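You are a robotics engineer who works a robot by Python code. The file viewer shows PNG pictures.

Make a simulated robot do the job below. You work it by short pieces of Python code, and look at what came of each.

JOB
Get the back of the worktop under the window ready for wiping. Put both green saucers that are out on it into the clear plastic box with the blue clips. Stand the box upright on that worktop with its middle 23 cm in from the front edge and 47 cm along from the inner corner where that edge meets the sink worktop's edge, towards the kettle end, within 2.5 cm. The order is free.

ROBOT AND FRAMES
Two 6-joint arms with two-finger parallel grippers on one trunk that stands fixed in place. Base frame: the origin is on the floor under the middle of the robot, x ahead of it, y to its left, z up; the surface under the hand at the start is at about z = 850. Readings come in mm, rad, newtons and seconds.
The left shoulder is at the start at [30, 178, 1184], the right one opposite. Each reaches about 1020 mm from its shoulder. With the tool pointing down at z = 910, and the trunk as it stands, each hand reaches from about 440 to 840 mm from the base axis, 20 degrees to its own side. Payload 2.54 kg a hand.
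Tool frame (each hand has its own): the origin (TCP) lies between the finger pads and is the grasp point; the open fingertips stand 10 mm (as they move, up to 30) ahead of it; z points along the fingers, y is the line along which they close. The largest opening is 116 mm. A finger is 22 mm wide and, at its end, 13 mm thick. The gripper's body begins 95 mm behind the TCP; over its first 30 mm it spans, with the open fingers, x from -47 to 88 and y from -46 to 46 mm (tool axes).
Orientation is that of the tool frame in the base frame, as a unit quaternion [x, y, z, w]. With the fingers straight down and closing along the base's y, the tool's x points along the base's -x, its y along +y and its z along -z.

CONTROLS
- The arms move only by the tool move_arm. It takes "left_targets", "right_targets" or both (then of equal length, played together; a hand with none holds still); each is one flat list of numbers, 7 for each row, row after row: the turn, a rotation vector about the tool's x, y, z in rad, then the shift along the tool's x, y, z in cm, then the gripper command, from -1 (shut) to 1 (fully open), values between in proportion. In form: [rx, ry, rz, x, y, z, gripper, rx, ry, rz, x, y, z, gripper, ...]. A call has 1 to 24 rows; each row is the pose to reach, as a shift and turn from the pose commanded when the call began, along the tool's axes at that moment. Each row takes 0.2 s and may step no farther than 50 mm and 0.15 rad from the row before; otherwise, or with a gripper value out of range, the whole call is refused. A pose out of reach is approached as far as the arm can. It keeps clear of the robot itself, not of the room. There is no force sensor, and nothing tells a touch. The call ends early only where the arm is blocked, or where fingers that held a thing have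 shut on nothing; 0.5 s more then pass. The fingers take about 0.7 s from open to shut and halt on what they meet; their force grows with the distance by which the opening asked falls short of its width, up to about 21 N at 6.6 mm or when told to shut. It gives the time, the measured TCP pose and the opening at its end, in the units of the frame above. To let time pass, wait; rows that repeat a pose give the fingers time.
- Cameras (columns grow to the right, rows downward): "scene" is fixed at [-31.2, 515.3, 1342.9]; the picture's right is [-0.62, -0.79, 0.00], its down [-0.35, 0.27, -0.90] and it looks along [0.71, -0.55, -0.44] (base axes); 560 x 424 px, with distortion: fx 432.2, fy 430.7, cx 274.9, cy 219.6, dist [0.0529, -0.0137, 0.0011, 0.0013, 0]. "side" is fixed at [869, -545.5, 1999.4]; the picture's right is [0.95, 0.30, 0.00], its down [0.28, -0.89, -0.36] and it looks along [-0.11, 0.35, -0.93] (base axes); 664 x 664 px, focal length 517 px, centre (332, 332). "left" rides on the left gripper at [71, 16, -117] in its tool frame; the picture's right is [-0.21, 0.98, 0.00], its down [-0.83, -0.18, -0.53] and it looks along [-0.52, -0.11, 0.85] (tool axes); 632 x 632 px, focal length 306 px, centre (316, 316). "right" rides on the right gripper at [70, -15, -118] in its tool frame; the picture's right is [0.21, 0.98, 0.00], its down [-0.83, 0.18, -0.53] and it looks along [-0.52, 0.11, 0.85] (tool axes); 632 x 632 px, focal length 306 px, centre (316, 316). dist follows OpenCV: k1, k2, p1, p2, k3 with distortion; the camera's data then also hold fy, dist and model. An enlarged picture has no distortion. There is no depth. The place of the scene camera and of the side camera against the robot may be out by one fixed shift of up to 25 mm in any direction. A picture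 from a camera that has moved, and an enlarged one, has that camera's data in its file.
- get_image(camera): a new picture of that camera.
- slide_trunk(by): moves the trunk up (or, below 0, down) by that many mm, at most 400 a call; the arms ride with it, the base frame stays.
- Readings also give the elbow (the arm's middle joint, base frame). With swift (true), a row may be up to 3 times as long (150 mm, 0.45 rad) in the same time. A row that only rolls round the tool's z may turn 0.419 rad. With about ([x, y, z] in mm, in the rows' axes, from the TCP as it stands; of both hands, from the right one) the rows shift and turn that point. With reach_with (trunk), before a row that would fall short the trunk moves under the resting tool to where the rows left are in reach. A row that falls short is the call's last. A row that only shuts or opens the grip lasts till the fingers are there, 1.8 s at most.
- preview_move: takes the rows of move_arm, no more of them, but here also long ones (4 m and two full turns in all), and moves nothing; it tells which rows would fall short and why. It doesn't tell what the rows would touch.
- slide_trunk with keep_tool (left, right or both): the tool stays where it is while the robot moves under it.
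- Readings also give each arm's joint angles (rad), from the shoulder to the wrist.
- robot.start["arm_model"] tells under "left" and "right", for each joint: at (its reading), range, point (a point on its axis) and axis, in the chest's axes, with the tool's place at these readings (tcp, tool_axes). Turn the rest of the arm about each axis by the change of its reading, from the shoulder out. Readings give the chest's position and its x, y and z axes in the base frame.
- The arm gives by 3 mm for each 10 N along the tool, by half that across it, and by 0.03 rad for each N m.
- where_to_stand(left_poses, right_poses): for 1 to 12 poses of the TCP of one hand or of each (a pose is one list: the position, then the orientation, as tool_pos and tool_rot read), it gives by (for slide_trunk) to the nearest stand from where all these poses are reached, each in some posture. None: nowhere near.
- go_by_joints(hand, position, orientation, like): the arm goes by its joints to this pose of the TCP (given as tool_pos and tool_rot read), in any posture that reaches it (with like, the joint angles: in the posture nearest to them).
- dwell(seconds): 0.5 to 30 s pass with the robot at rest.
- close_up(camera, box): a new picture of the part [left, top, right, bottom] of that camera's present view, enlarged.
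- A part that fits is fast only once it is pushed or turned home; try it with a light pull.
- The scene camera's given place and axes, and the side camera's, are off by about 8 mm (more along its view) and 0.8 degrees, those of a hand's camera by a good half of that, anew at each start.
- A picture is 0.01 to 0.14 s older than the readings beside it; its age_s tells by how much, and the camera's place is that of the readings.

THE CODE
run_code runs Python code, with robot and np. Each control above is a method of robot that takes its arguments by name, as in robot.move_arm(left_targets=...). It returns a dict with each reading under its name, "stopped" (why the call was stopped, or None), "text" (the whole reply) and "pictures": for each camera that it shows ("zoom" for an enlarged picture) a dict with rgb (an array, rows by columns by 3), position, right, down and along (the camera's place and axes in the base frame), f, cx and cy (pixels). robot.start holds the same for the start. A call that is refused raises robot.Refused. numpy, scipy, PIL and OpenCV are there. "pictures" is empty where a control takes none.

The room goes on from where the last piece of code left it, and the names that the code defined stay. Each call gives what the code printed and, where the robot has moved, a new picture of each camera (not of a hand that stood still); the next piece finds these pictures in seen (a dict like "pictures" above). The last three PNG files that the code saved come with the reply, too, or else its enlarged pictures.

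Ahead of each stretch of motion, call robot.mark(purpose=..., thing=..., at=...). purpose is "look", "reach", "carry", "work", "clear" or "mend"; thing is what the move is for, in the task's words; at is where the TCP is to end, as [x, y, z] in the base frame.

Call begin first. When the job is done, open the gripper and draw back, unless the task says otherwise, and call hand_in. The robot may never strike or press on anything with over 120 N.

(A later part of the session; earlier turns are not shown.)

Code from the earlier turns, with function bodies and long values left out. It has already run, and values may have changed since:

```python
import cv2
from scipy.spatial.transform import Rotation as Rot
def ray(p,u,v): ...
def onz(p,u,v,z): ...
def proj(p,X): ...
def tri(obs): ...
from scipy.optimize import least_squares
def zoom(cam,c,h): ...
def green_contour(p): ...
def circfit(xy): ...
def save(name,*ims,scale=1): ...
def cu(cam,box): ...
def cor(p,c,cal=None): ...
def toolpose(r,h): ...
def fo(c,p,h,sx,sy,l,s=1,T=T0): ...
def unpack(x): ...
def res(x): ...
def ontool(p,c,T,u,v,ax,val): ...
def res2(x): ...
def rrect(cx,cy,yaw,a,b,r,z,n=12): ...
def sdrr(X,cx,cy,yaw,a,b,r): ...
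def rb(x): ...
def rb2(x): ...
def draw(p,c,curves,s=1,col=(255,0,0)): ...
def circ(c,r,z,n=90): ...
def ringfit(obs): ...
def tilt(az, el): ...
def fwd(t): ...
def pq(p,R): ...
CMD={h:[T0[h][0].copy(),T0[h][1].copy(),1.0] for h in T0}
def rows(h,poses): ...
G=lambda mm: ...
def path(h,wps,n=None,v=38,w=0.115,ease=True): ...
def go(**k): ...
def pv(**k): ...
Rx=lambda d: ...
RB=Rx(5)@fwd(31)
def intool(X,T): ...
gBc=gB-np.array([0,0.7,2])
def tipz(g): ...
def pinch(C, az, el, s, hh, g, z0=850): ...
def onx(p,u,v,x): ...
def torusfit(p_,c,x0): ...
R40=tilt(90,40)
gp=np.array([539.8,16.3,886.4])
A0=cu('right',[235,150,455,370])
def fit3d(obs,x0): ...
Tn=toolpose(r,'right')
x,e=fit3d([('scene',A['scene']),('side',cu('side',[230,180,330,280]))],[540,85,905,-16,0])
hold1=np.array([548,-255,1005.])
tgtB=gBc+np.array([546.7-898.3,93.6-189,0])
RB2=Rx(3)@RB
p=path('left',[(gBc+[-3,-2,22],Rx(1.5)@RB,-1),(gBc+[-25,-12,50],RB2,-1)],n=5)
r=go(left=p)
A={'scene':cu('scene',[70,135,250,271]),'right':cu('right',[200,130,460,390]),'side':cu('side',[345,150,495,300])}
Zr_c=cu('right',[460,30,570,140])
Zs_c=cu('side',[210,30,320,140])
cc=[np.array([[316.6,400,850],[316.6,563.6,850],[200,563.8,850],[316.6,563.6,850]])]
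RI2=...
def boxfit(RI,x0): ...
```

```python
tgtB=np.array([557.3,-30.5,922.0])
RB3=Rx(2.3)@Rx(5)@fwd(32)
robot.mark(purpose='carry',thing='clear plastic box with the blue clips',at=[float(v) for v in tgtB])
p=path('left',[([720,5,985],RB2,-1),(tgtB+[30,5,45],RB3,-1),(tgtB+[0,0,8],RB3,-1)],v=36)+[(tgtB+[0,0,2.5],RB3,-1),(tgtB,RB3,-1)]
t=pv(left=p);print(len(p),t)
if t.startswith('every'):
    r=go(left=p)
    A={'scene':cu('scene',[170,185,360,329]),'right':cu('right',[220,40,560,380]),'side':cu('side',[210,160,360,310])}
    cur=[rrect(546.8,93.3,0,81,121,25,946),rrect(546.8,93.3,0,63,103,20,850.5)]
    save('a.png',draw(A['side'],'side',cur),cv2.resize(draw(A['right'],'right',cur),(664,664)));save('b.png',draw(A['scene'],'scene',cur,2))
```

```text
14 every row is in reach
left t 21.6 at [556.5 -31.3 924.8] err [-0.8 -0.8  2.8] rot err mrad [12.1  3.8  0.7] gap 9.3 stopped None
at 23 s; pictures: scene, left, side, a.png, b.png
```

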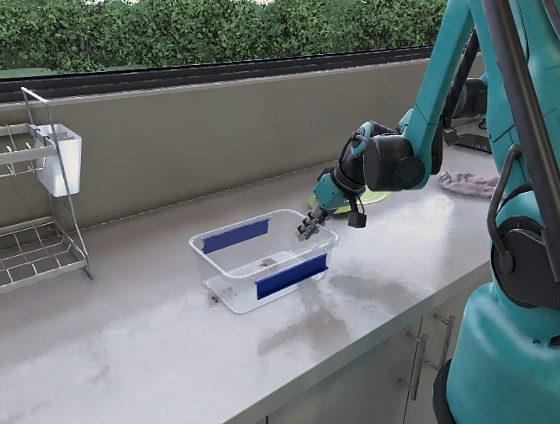

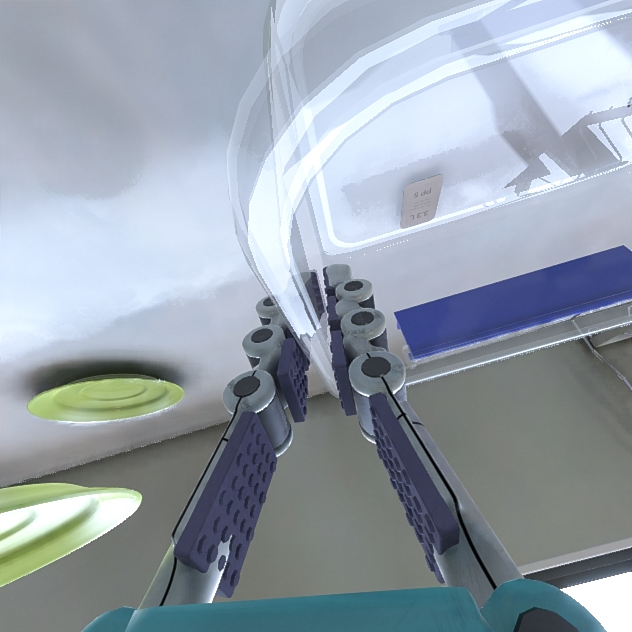

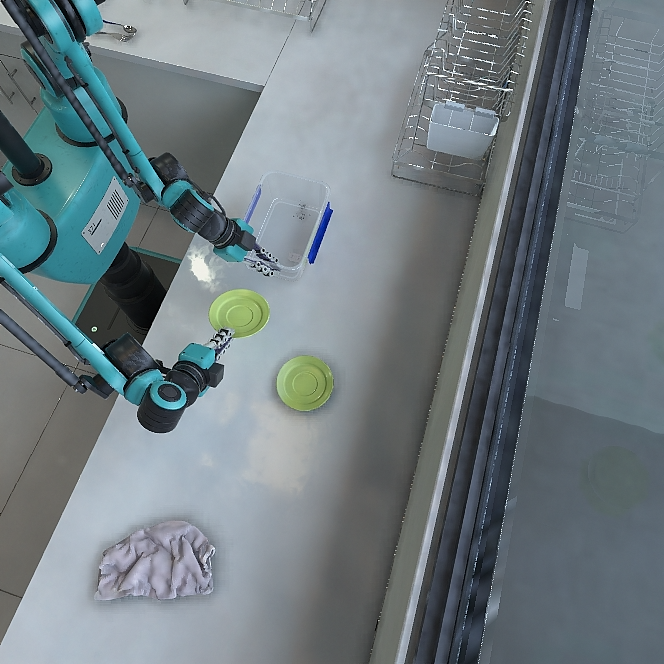

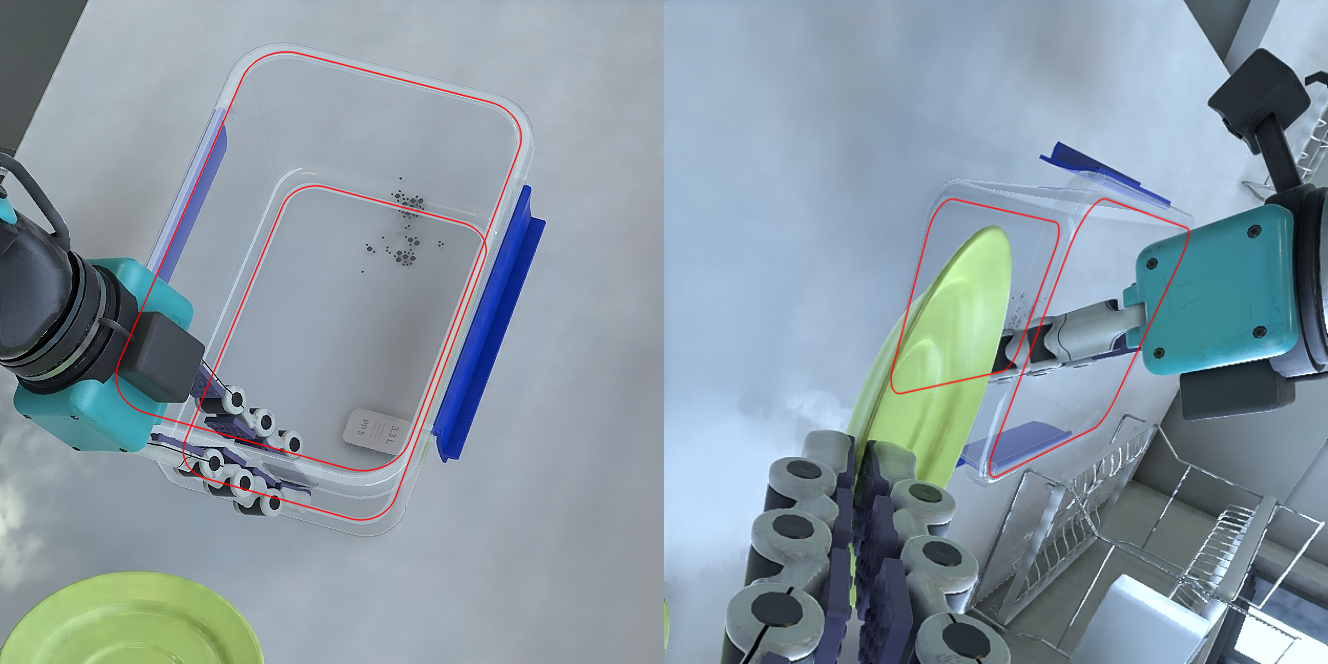

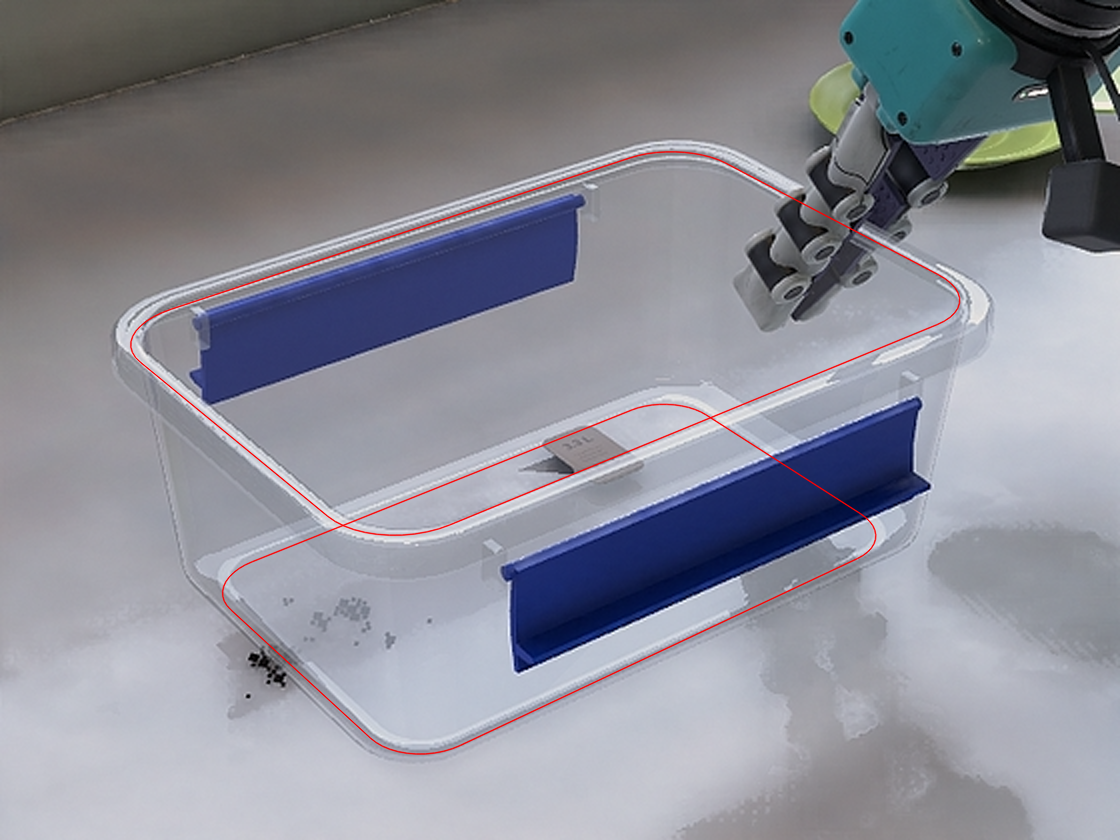

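```python
parkL=np.array([530,290,1160.])
robot.mark(purpose='clear',thing='clear plastic box with the blue clips',at=[float(v) for v in parkL])
op=[(tgtB,RB3,G(40))]
CMD['left'][2]=G(40)
p=op+path('left',[(tgtB+[-12,-7,75],Rx(5)@fwd(27),G(42)),([538,40,1075],fwd(18),G(60)),(parkL,fwd(0),1.0)],v=38)
t=pv(left=p);print(len(p),t);print(np.array([q[0] for q in p])[:7])
if t.startswith('every'): r=go(left=p)
def place_pose(F,th,ph,x=547.0,Et=(-1.4,12.5),off=27.8):
    f=np.radians(ph);u=np.array([np.cos(f),-np.sin(f)]);w=np.array([np.sin(f),np.cos(f)])
    E=np.array(F)-97*u+17.4*w;gap=3.1+12*np.sin(np.radians(max(0,th-off-ph)))
    R=tilt(90,th)
    t=np.array([x,*E])-R[:,1]*(Et[0]-(gap-3.1)/2)-R[:,2]*(Et[1]+tipz(gap)-tipz(3.1))
    return t,R,-1
def clear2d(q,yb=93.3):
    t,R,_=q;out=[]
    for pt in ([t[0],yb-121,946],[t[0],yb-130,944]):
        v=R.T@(np.array(pt)-t);out.append(np.hypot(max(0,-46-v[1]),max(0,v[2]+95)))
    c=t+R@[0,28.1,68.7];a=np.radians(27.8);u=R@[0,np.sin(a),np.cos(a)];w=R@[0,np.cos(a),-np.sin(a)]
    return np.r_[min(out),(c+65*u)[1:],(c+33.5*u-17.4*w)[1:],(c-33.5*u-17.4*w)[1:]]
for F_,th,ph in [((164,854),51,23.2),((165,854),54,17),((166,854),57,11),((167,854),59,6.5)]:
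    q=place_pose(F_,th,ph);print(q[0],clear2d(q))
```

```text
15 every row is in reach
[[ 557.3  -30.5  922. ]
 [ 554.9  -33.4  935.6]
 [ 550.5  -36.6  961.4]
 [ 545.4  -37.5  996. ]
 [ 542.2  -24.1 1026.7]
 [ 539.8    7.4 1054.3]
 [ 537.9   41.  1075.6]]
left t 28.5 at [ 527.8  289.8 1163.1] err [-2.2 -0.2  3.1] rot err mrad [ 0. -4. -2.] gap 115.5 stopped None
[547.   74.9 918.8] [ 19.  199.7 857.5 163.9 853.9 102.3 880.3]
[547.   71.7 910.7] [ 15.9 193.2 843.  157.2 841.3  97.1 870.8]
[547.   69.7 902.3] [ 13.  187.5 828.3 151.5 828.5  93.  861.2]
[547.   69.1 895.6] [ 11.2 184.2 817.5 148.2 819.   90.9 853.7]
at 29 s; pictures: scene, left, side
```

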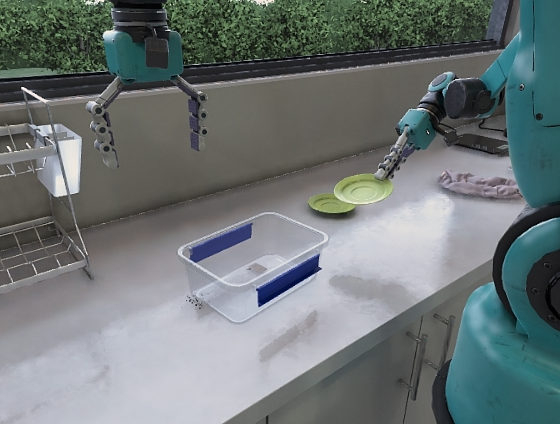

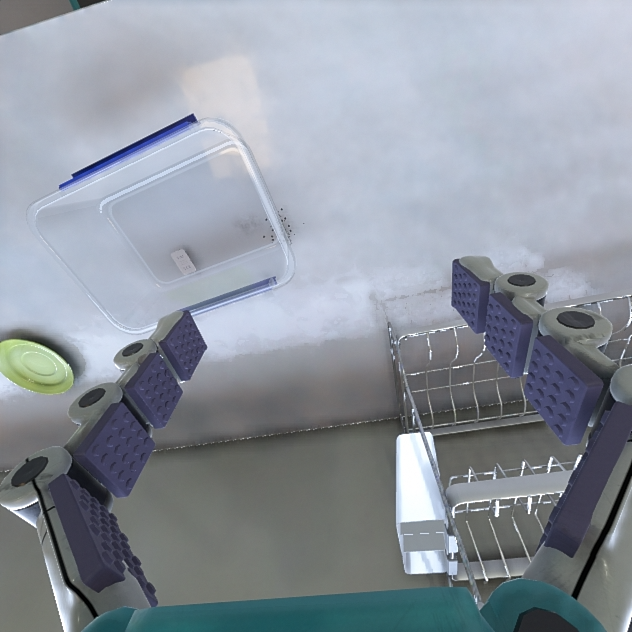

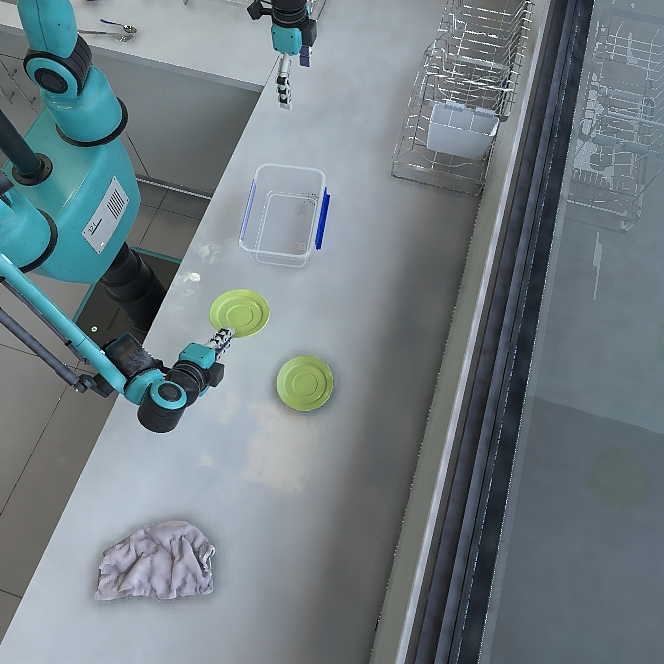

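```python
print(r['text'])
A={'scene':cu('scene',[160,190,350,334]),'left':cu('left',[15,85,310,380]),'side':cu('side',[215,145,355,285])}
save('a.png',A['side'],cv2.resize(A['left']['rgb'],(664,664)));save('b.png',A['scene'],scale=2)
```

```text
t: 28.5
left_tool_pos: [527.8, 289.8, 1163.1]
left_tool_rot: [0.001, 1.0, 0.0, 0.002]
left_finger_gap: 115.5
left_joint angles: [0.225, 0.283, 0.0, 1.925, 0.002, 1.564, -0.225]
left_elbow: [127.1, 200.7, 1524.8]
right_tool_pos: [545.5, -257.1, 1006.4]
right_tool_rot: [-0.001, 0.906, 0.423, -0.001]
right_finger_gap: 3.1
right_joint angles: [0.476, 0.853, 0.0, 2.44, 0.815, 1.929, -0.325]
right_elbow: [266.4, -304.1, 1416.5]
left joints allow a turn about the tool's z of: [2.793, -3.142]
trunk travel left (down, up): [-232.0, 308.0]
chest position: [3.8, -1.3, 1183.1]
chest axes: [[1.0, 0.0, -0.0031], [0.0, 1.0, 0.0005], [0.0031, -0.0005, 1.0]]
at 33 s; pictures: a.png, b.png
```

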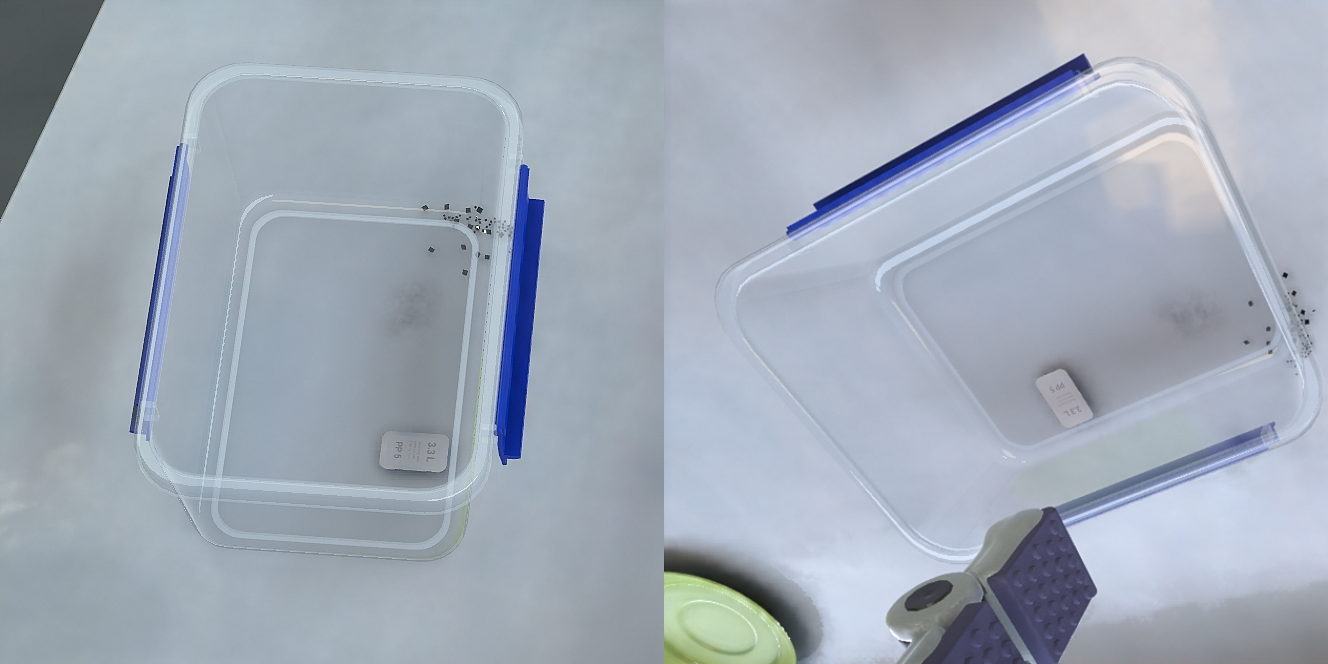

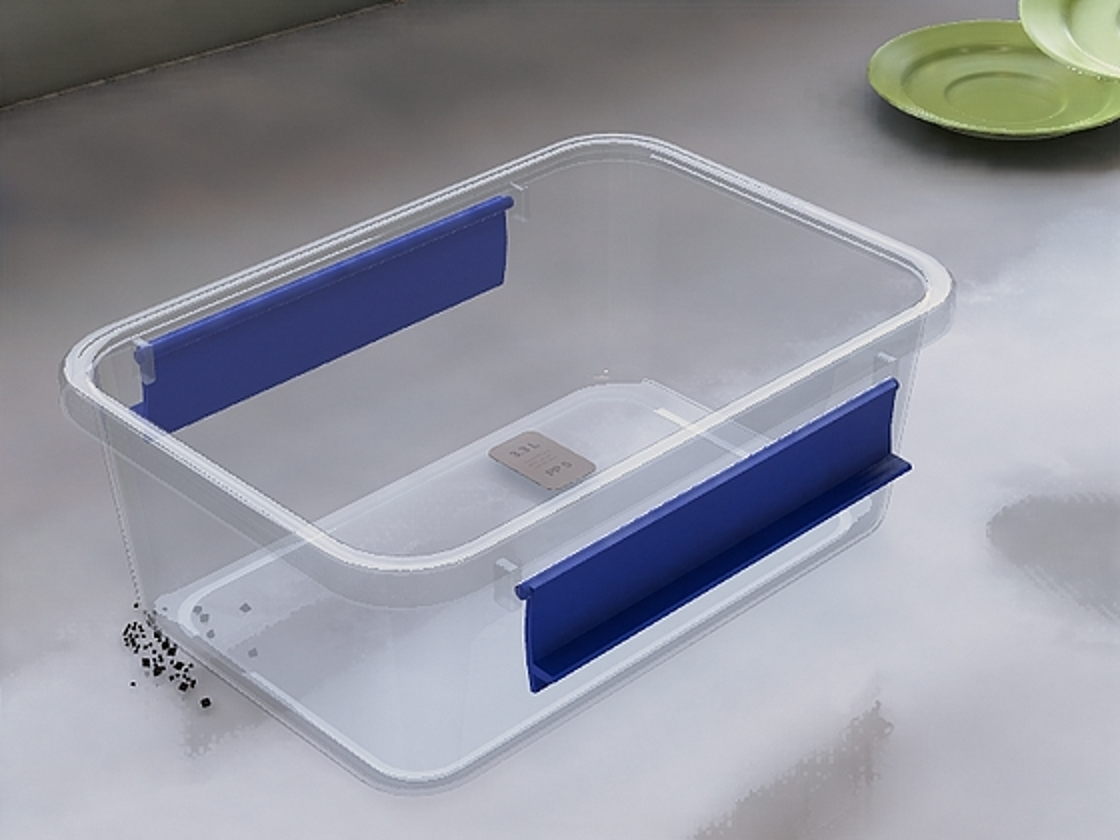

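```python
k=632/664
def boxfit2(RI,x0,z=945.5):
    f=lambda x:[sdrr(onz(cor(p_,c),u+.5,v+.5,z),x[0],x[1],np.radians(x[2]),81,121,25) for c,p_,l in RI for u,v in l]
    s=least_squares(f,x0,loss='soft_l1');return s.x,np.std(s.fun)
RI3=[('side',A['side'],[(250,78),(350,84),(465,90),(506,130),(494,290),(478,445),(430,487),(310,482),(200,474),(152,430),(197,125)]),
('scene',A['scene'],[(150,121),(280,74.5),(380,101),(455,135),(400,182),(250,265),(140,257),(60,205)])]
bx,e=boxfit2(RI3,[530,120,10]);print(bx,e)
A={'scene':cu('scene',[160,190,350,334]),'left':cu('left',[15,85,310,380]),'side':cu('side',[215,145,355,285]),'right':cu('right',[200,130,460,390])}
def boxc(b): return [rrect(b[0],b[1],np.radians(b[2]),81,121,25,946),rrect(b[0],b[1],np.radians(b[2]),63,103,20,850.5)]
save('a.png',draw(A['side'],'side',boxc(bx)),cv2.resize(draw(A['left'],'left',boxc(bx)),(664,664)));save('b.png',draw(A['scene'],'scene',boxc(bx),2));save('c.png',A['right'])
```

```text
[540.6 133.1  13.3] 5.4179631985017
at 37 s; pictures: a.png, b.png, c.png
```

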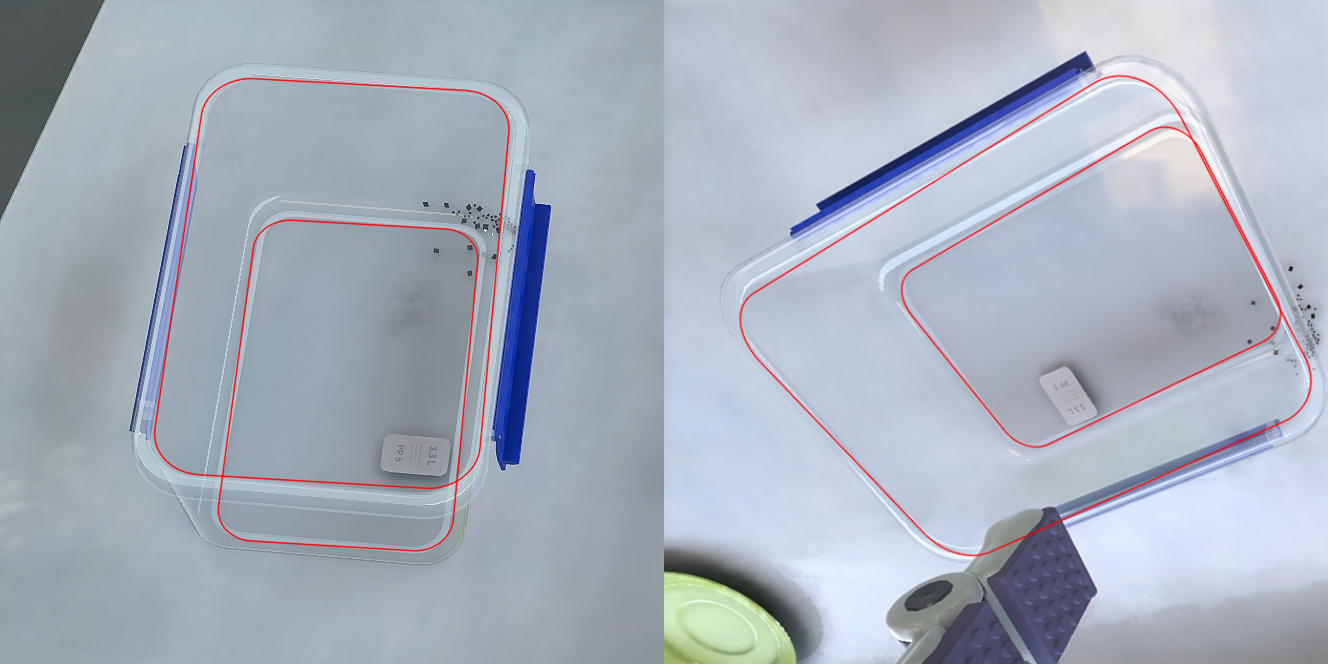

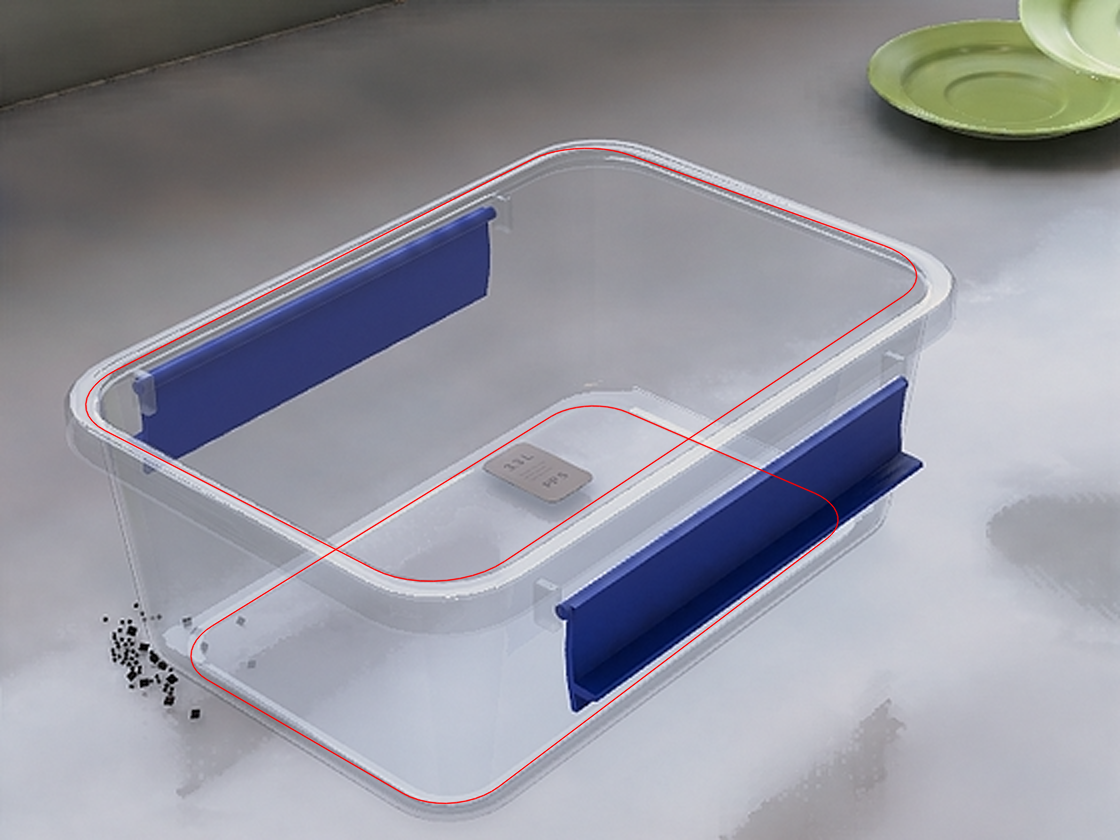

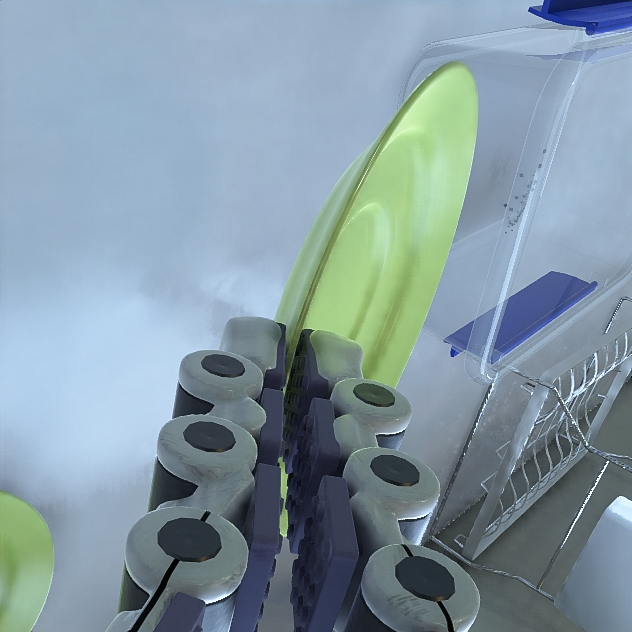

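```python
Rz=lambda d:Rot.from_euler('z',d,degrees=True).as_matrix()
def clip_pose(p_):
    im=p_['rgb'].astype(float);m=((im[...,2]-im[...,0])/(im[...,2]+10)>0.55)&(im[...,2]>1.6*im[...,1])
    cs,_=cv2.findContours(m.astype(np.uint8),cv2.RETR_EXTERNAL,cv2.CHAIN_APPROX_NONE)
    c=max(cs,key=cv2.contourArea)[::3,0,:];q=cor(p_,'side')
    xy=np.array([onz(q,u+.5,v+.5,912)[:2] for u,v in c],np.float32)
    b=cv2.boxPoints(cv2.minAreaRect(xy));e=[b[1]-b[0],b[2]-b[1]];d=max(e,key=np.linalg.norm);L=np.linalg.norm(d);d=d/L*np.sign(d[1])
    yaw=np.degrees(np.arctan2(-d[0],d[1]));cen=b.mean(0)-95*np.array([d[1],-d[0]])
    return np.array([cen[0],cen[1],yaw,L])
b0=clip_pose(A['side']);print('check',b0)
def nowbox(): return clip_pose(cu('side',[205,135,365,295]))
def wallgrasp(b):
    R=Rz(b[2])@Rx(-7)@fwd(0);rp=np.array([b[0],b[1],941])+Rz(b[2])@[0,125.3,0]
    return rp+R[:,2]*20+[1,0.5,-2.5],R
if abs(b0[0]-540)<8 and abs(b0[1]-132)<8 and abs(b0[2]-11.5)<3:
    b=nowbox();print(b)
    if np.hypot(*(b[:2]-b0[:2]))<50 and abs(b[3]-b0[3])<15:
        g,R=wallgrasp(b)
        robot.mark(purpose='mend',thing='clear plastic box with the blue clips',at=[float(v) for v in g])
        r=go(left=path('left',[(g-R[:,2]*72,R,G(70))],n=6))
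        b2=nowbox();print(b2)
        g2,R2=wallgrasp(b2)
        if np.linalg.norm(g2-g)<25 and abs(b2[3]-b0[3])<15:
            r=go(left=path('left',[(g2-R2[:,2]*50,R2,G(66)),(g2,R2,G(50))],n=4)+[(g2,R2,-1)])
            if 6<r['left_finger_gap']<14:
                r=go(left=path('left',[(g2+[0,0,28],R2,-1)],n=3))
A={'scene':cu('scene',[150,180,350,331]),'side':cu('side',[205,135,365,295])}
print(clip_pose(A['side']))
save('a.png',A['side'],scale=2);save('b.png',A['scene'],scale=2)
```

```text
check [538.  141.6  11.2 185.7]
[540.3 119.2  15.8 183.9]
at 40 s; pictures: a.png, b.png
```

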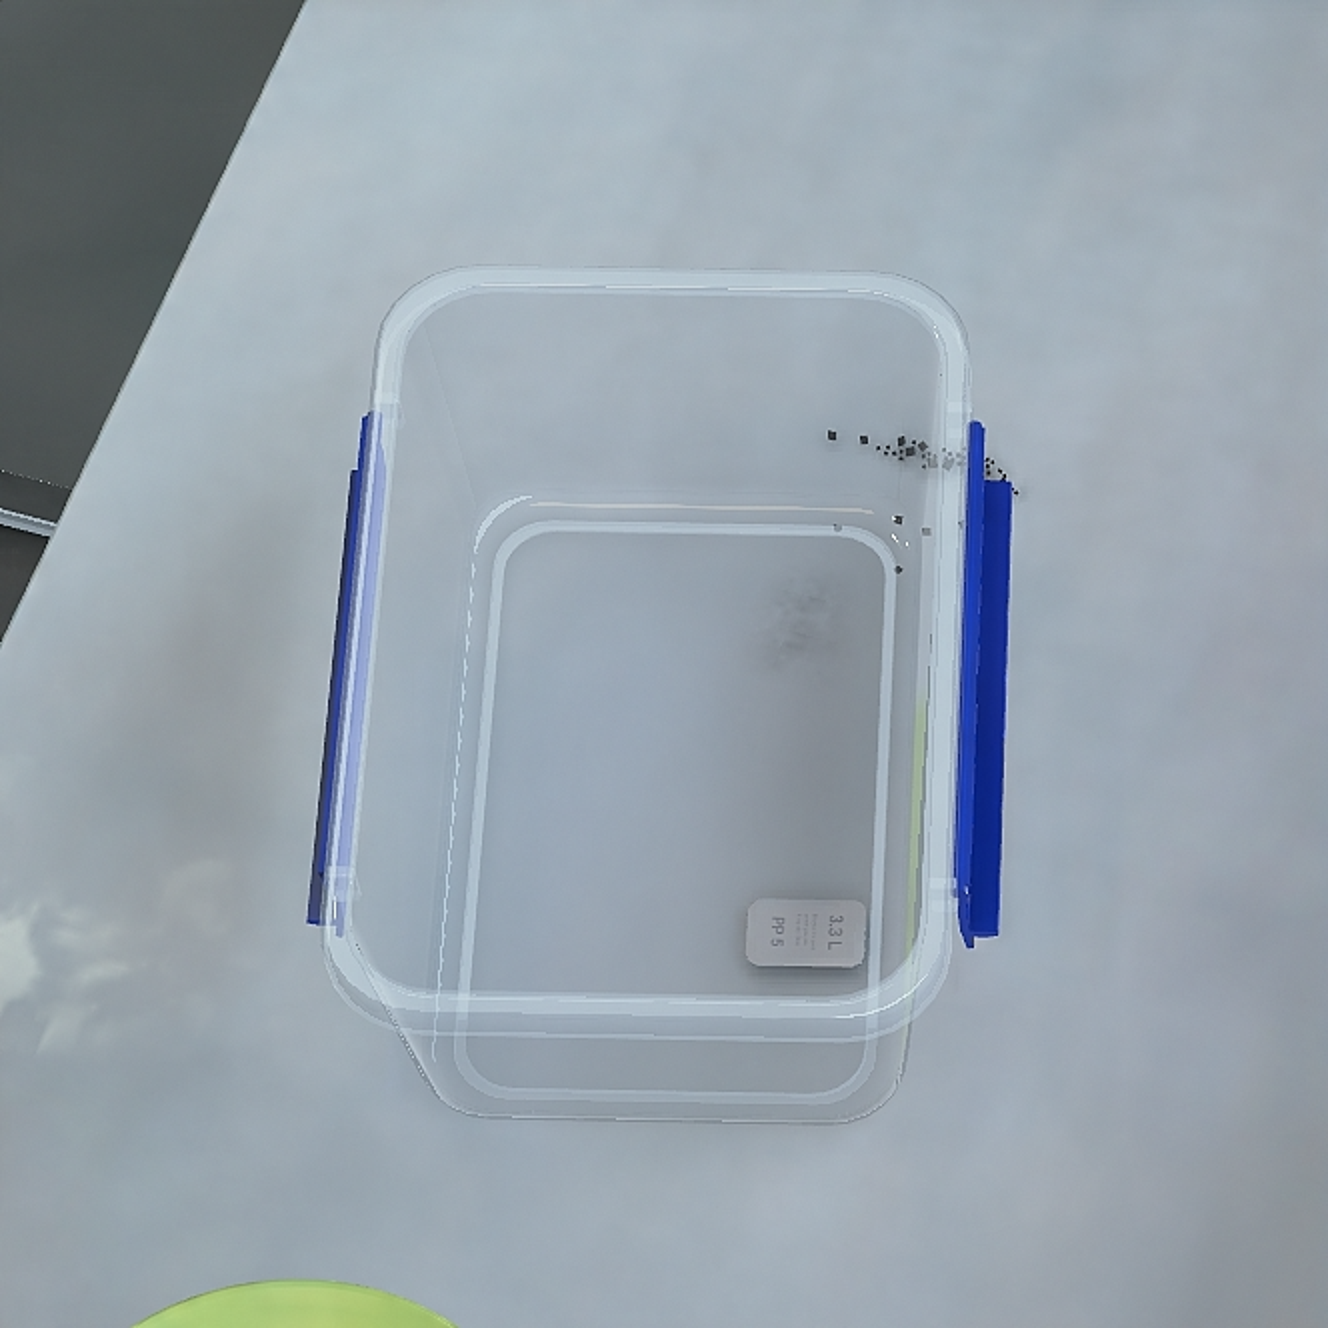

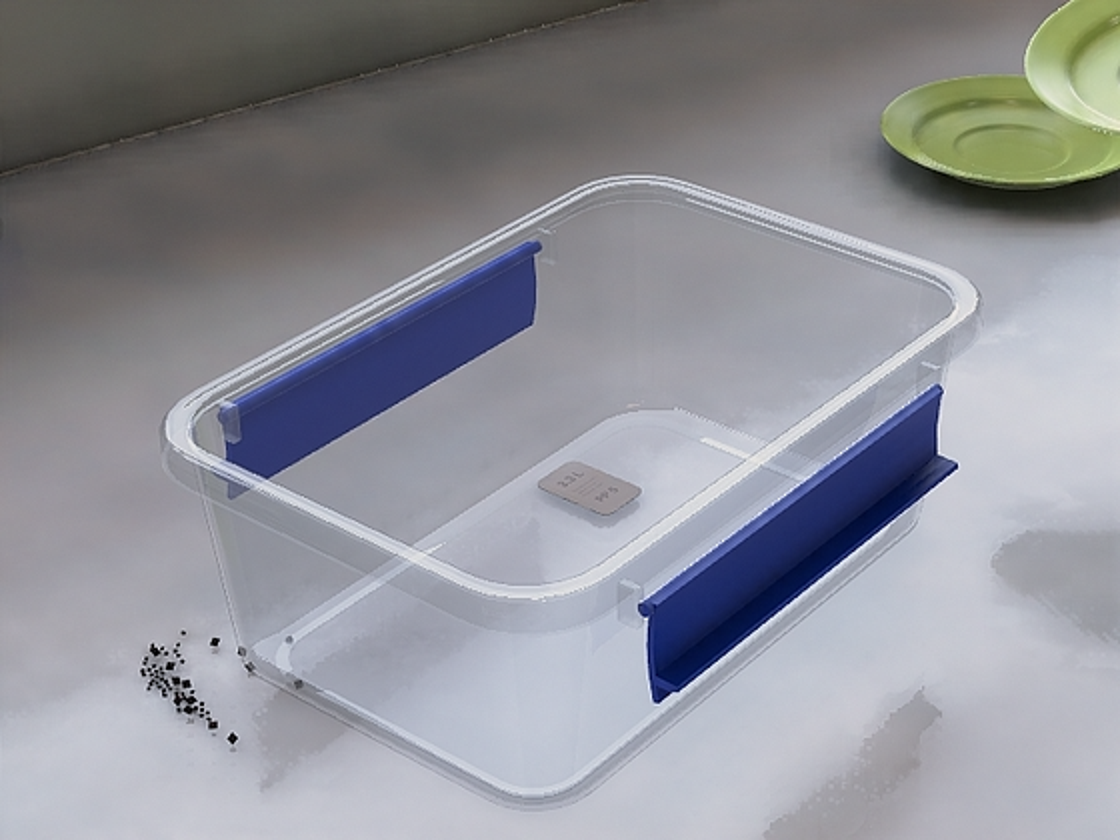

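```python
def nowbox():
    global ZS
    ZS=cu('side',[205,135,365,295]);b=clip_pose(ZS);b[:2]-=(Rz(b[2])@[0,9.5,0])[:2];return b
for uv in [(838,527),(898,520),(926,531),(898,569),(962,524),(832,435)]: print(onz(cor(A['side'],'side'),uv[0]/2,uv[1]/2,851.5))
for i in range(3): b=nowbox();print(b)
ZC=cu('scene',[150,180,350,331])
save('a.png',draw(ZS,'side',boxc(b)[:1],2));save('b.png',draw(ZC,'scene',boxc(b)[:1],2))
```

```text
[557.  224.6 851.5]
[574.5 232.8 851.5]
[584.3 231.4 851.5]
[580.2 215.  851.5]
[594.5 237.4 851.5]
[544.1 257.7 851.5]
[532.2 112.4  21.9 184.2]
[532.2 112.4  21.9 184.2]
[532.2 112.4  21.9 184.2]
at 42 s; pictures: a.png, b.png
```

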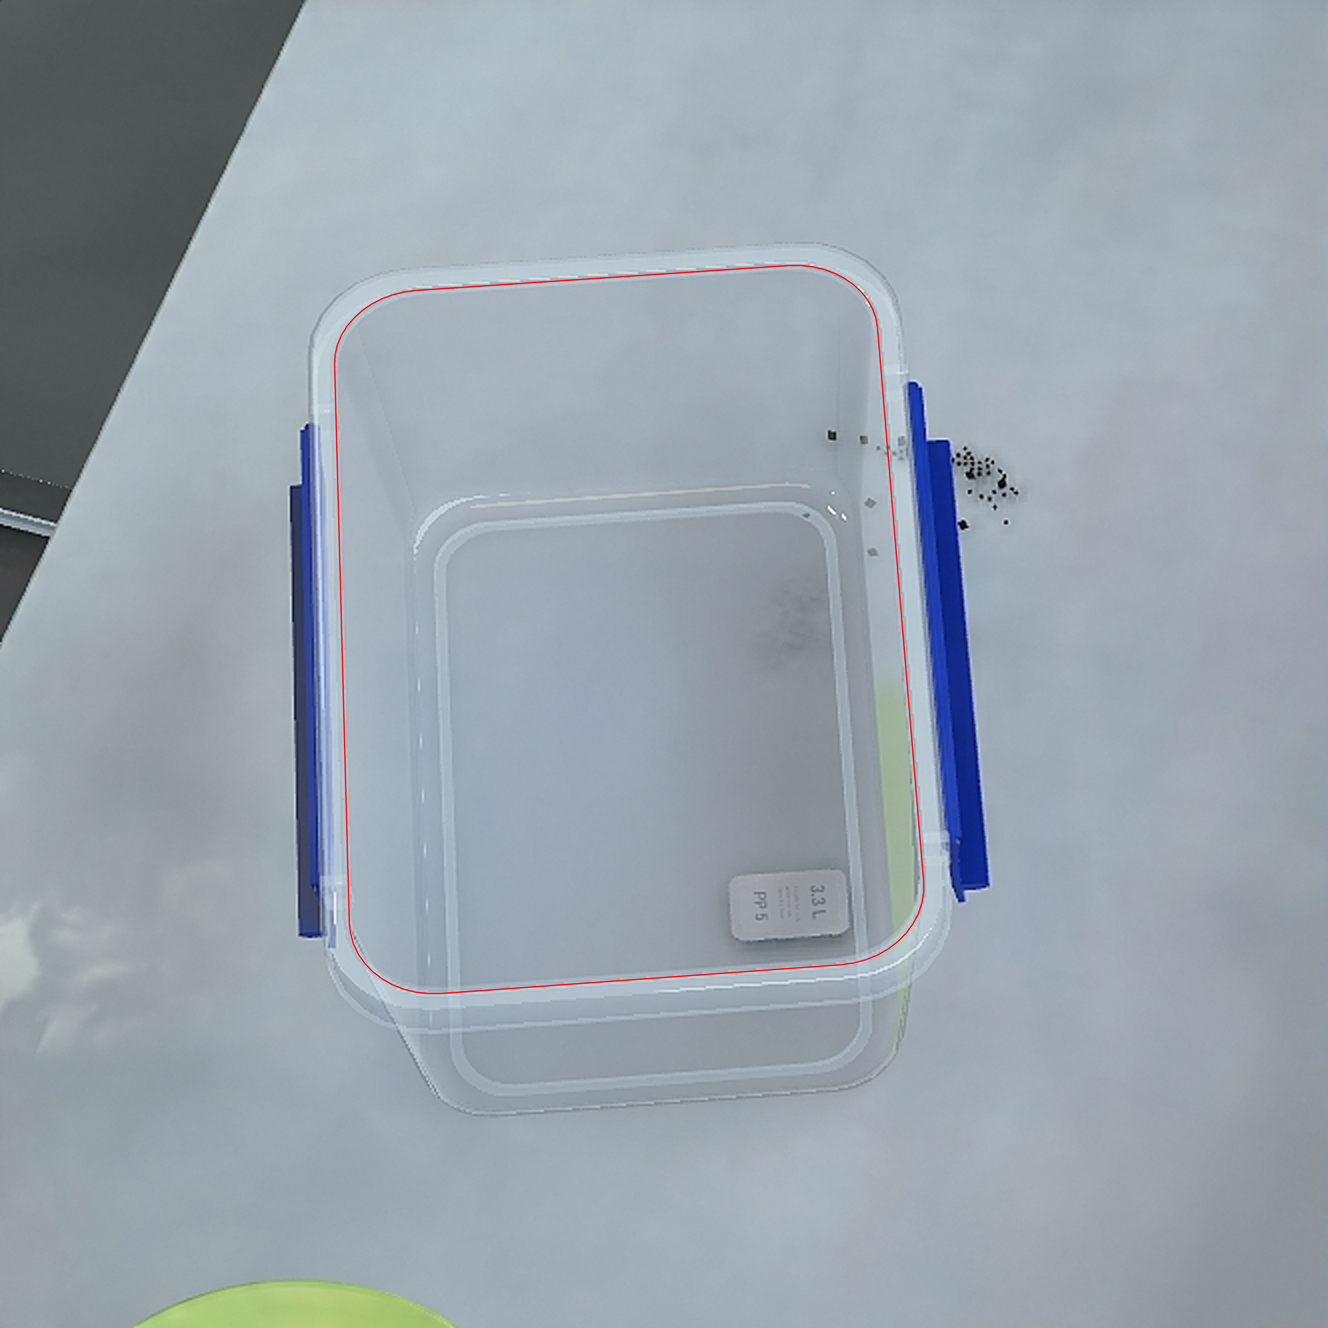

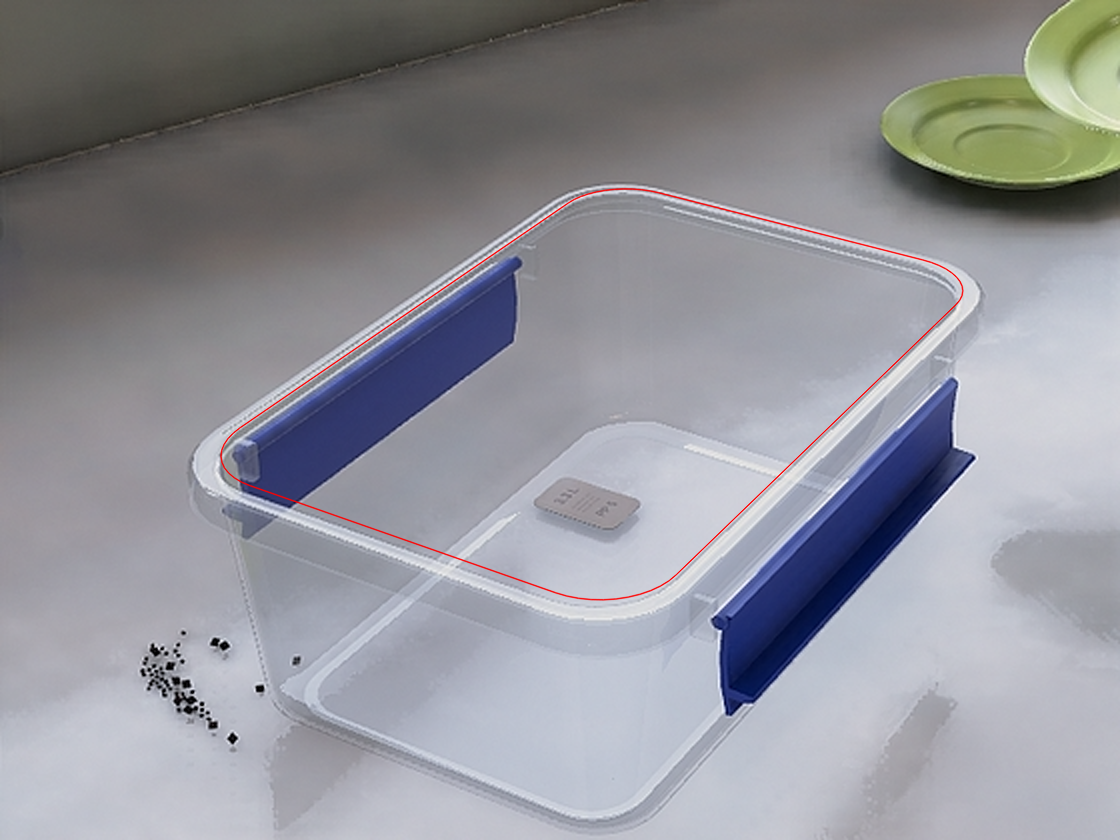

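```python
b=nowbox();print(b)
assert np.hypot(b[0]-532,b[1]-112)<40 and abs(b[3]-184)<12
dd=np.array([-1,2,0,0])
g,R=wallgrasp(b+dd)
robot.mark(purpose='mend',thing='clear plastic box with the blue clips',at=[float(v) for v in g])
r=go(left=path('left',[(g-R[:,2]*72,R,G(60))],n=7))
b2=nowbox();print(b2)
g2,R2=wallgrasp(b2+dd)
if np.linalg.norm(g2-g)<22 and abs(b2[3]-184)<12 and not r['stopped']:
    r=go(left=path('left',[(g2-R2[:,2]*50,R2,G(56)),(g2,R2,G(42))],n=4)+[(g2,R2,-1)])
    if 6<r['left_finger_gap']<14:
        r=go(left=path('left',[(g2+[0,0,24],R2,-1)],n=3))
b3=nowbox();print(b3)
ZC=cu('scene',[150,180,350,331])
save('a.png',ZS,scale=2);save('b.png',ZC,scale=2)
```

```text
[532.1 112.4  21.9 184.2]
left t 44.3 at [482.  236.  991.7] err [-1.1 -1.1  1.6] rot err mrad [-1.5 -3.3 -2.8] gap 60.3 stopped None
[532.2 112.5  21.9 184.2]
left t 47.5 at [485.4 227.5 920.7] err [-1.  -1.5  2.1] rot err mrad [-3.5 -3.6 -0.5] gap 9.0 stopped None
left t 49.0 at [484.7 228.  942.9] err [-1.7 -1.   0.3] rot err mrad [ 7.5  2.6 -0.6] gap 9.0 stopped None
[525.9 127.2  21.8 190.1]
at 49 s; pictures: scene, left, side, a.png, b.png
```

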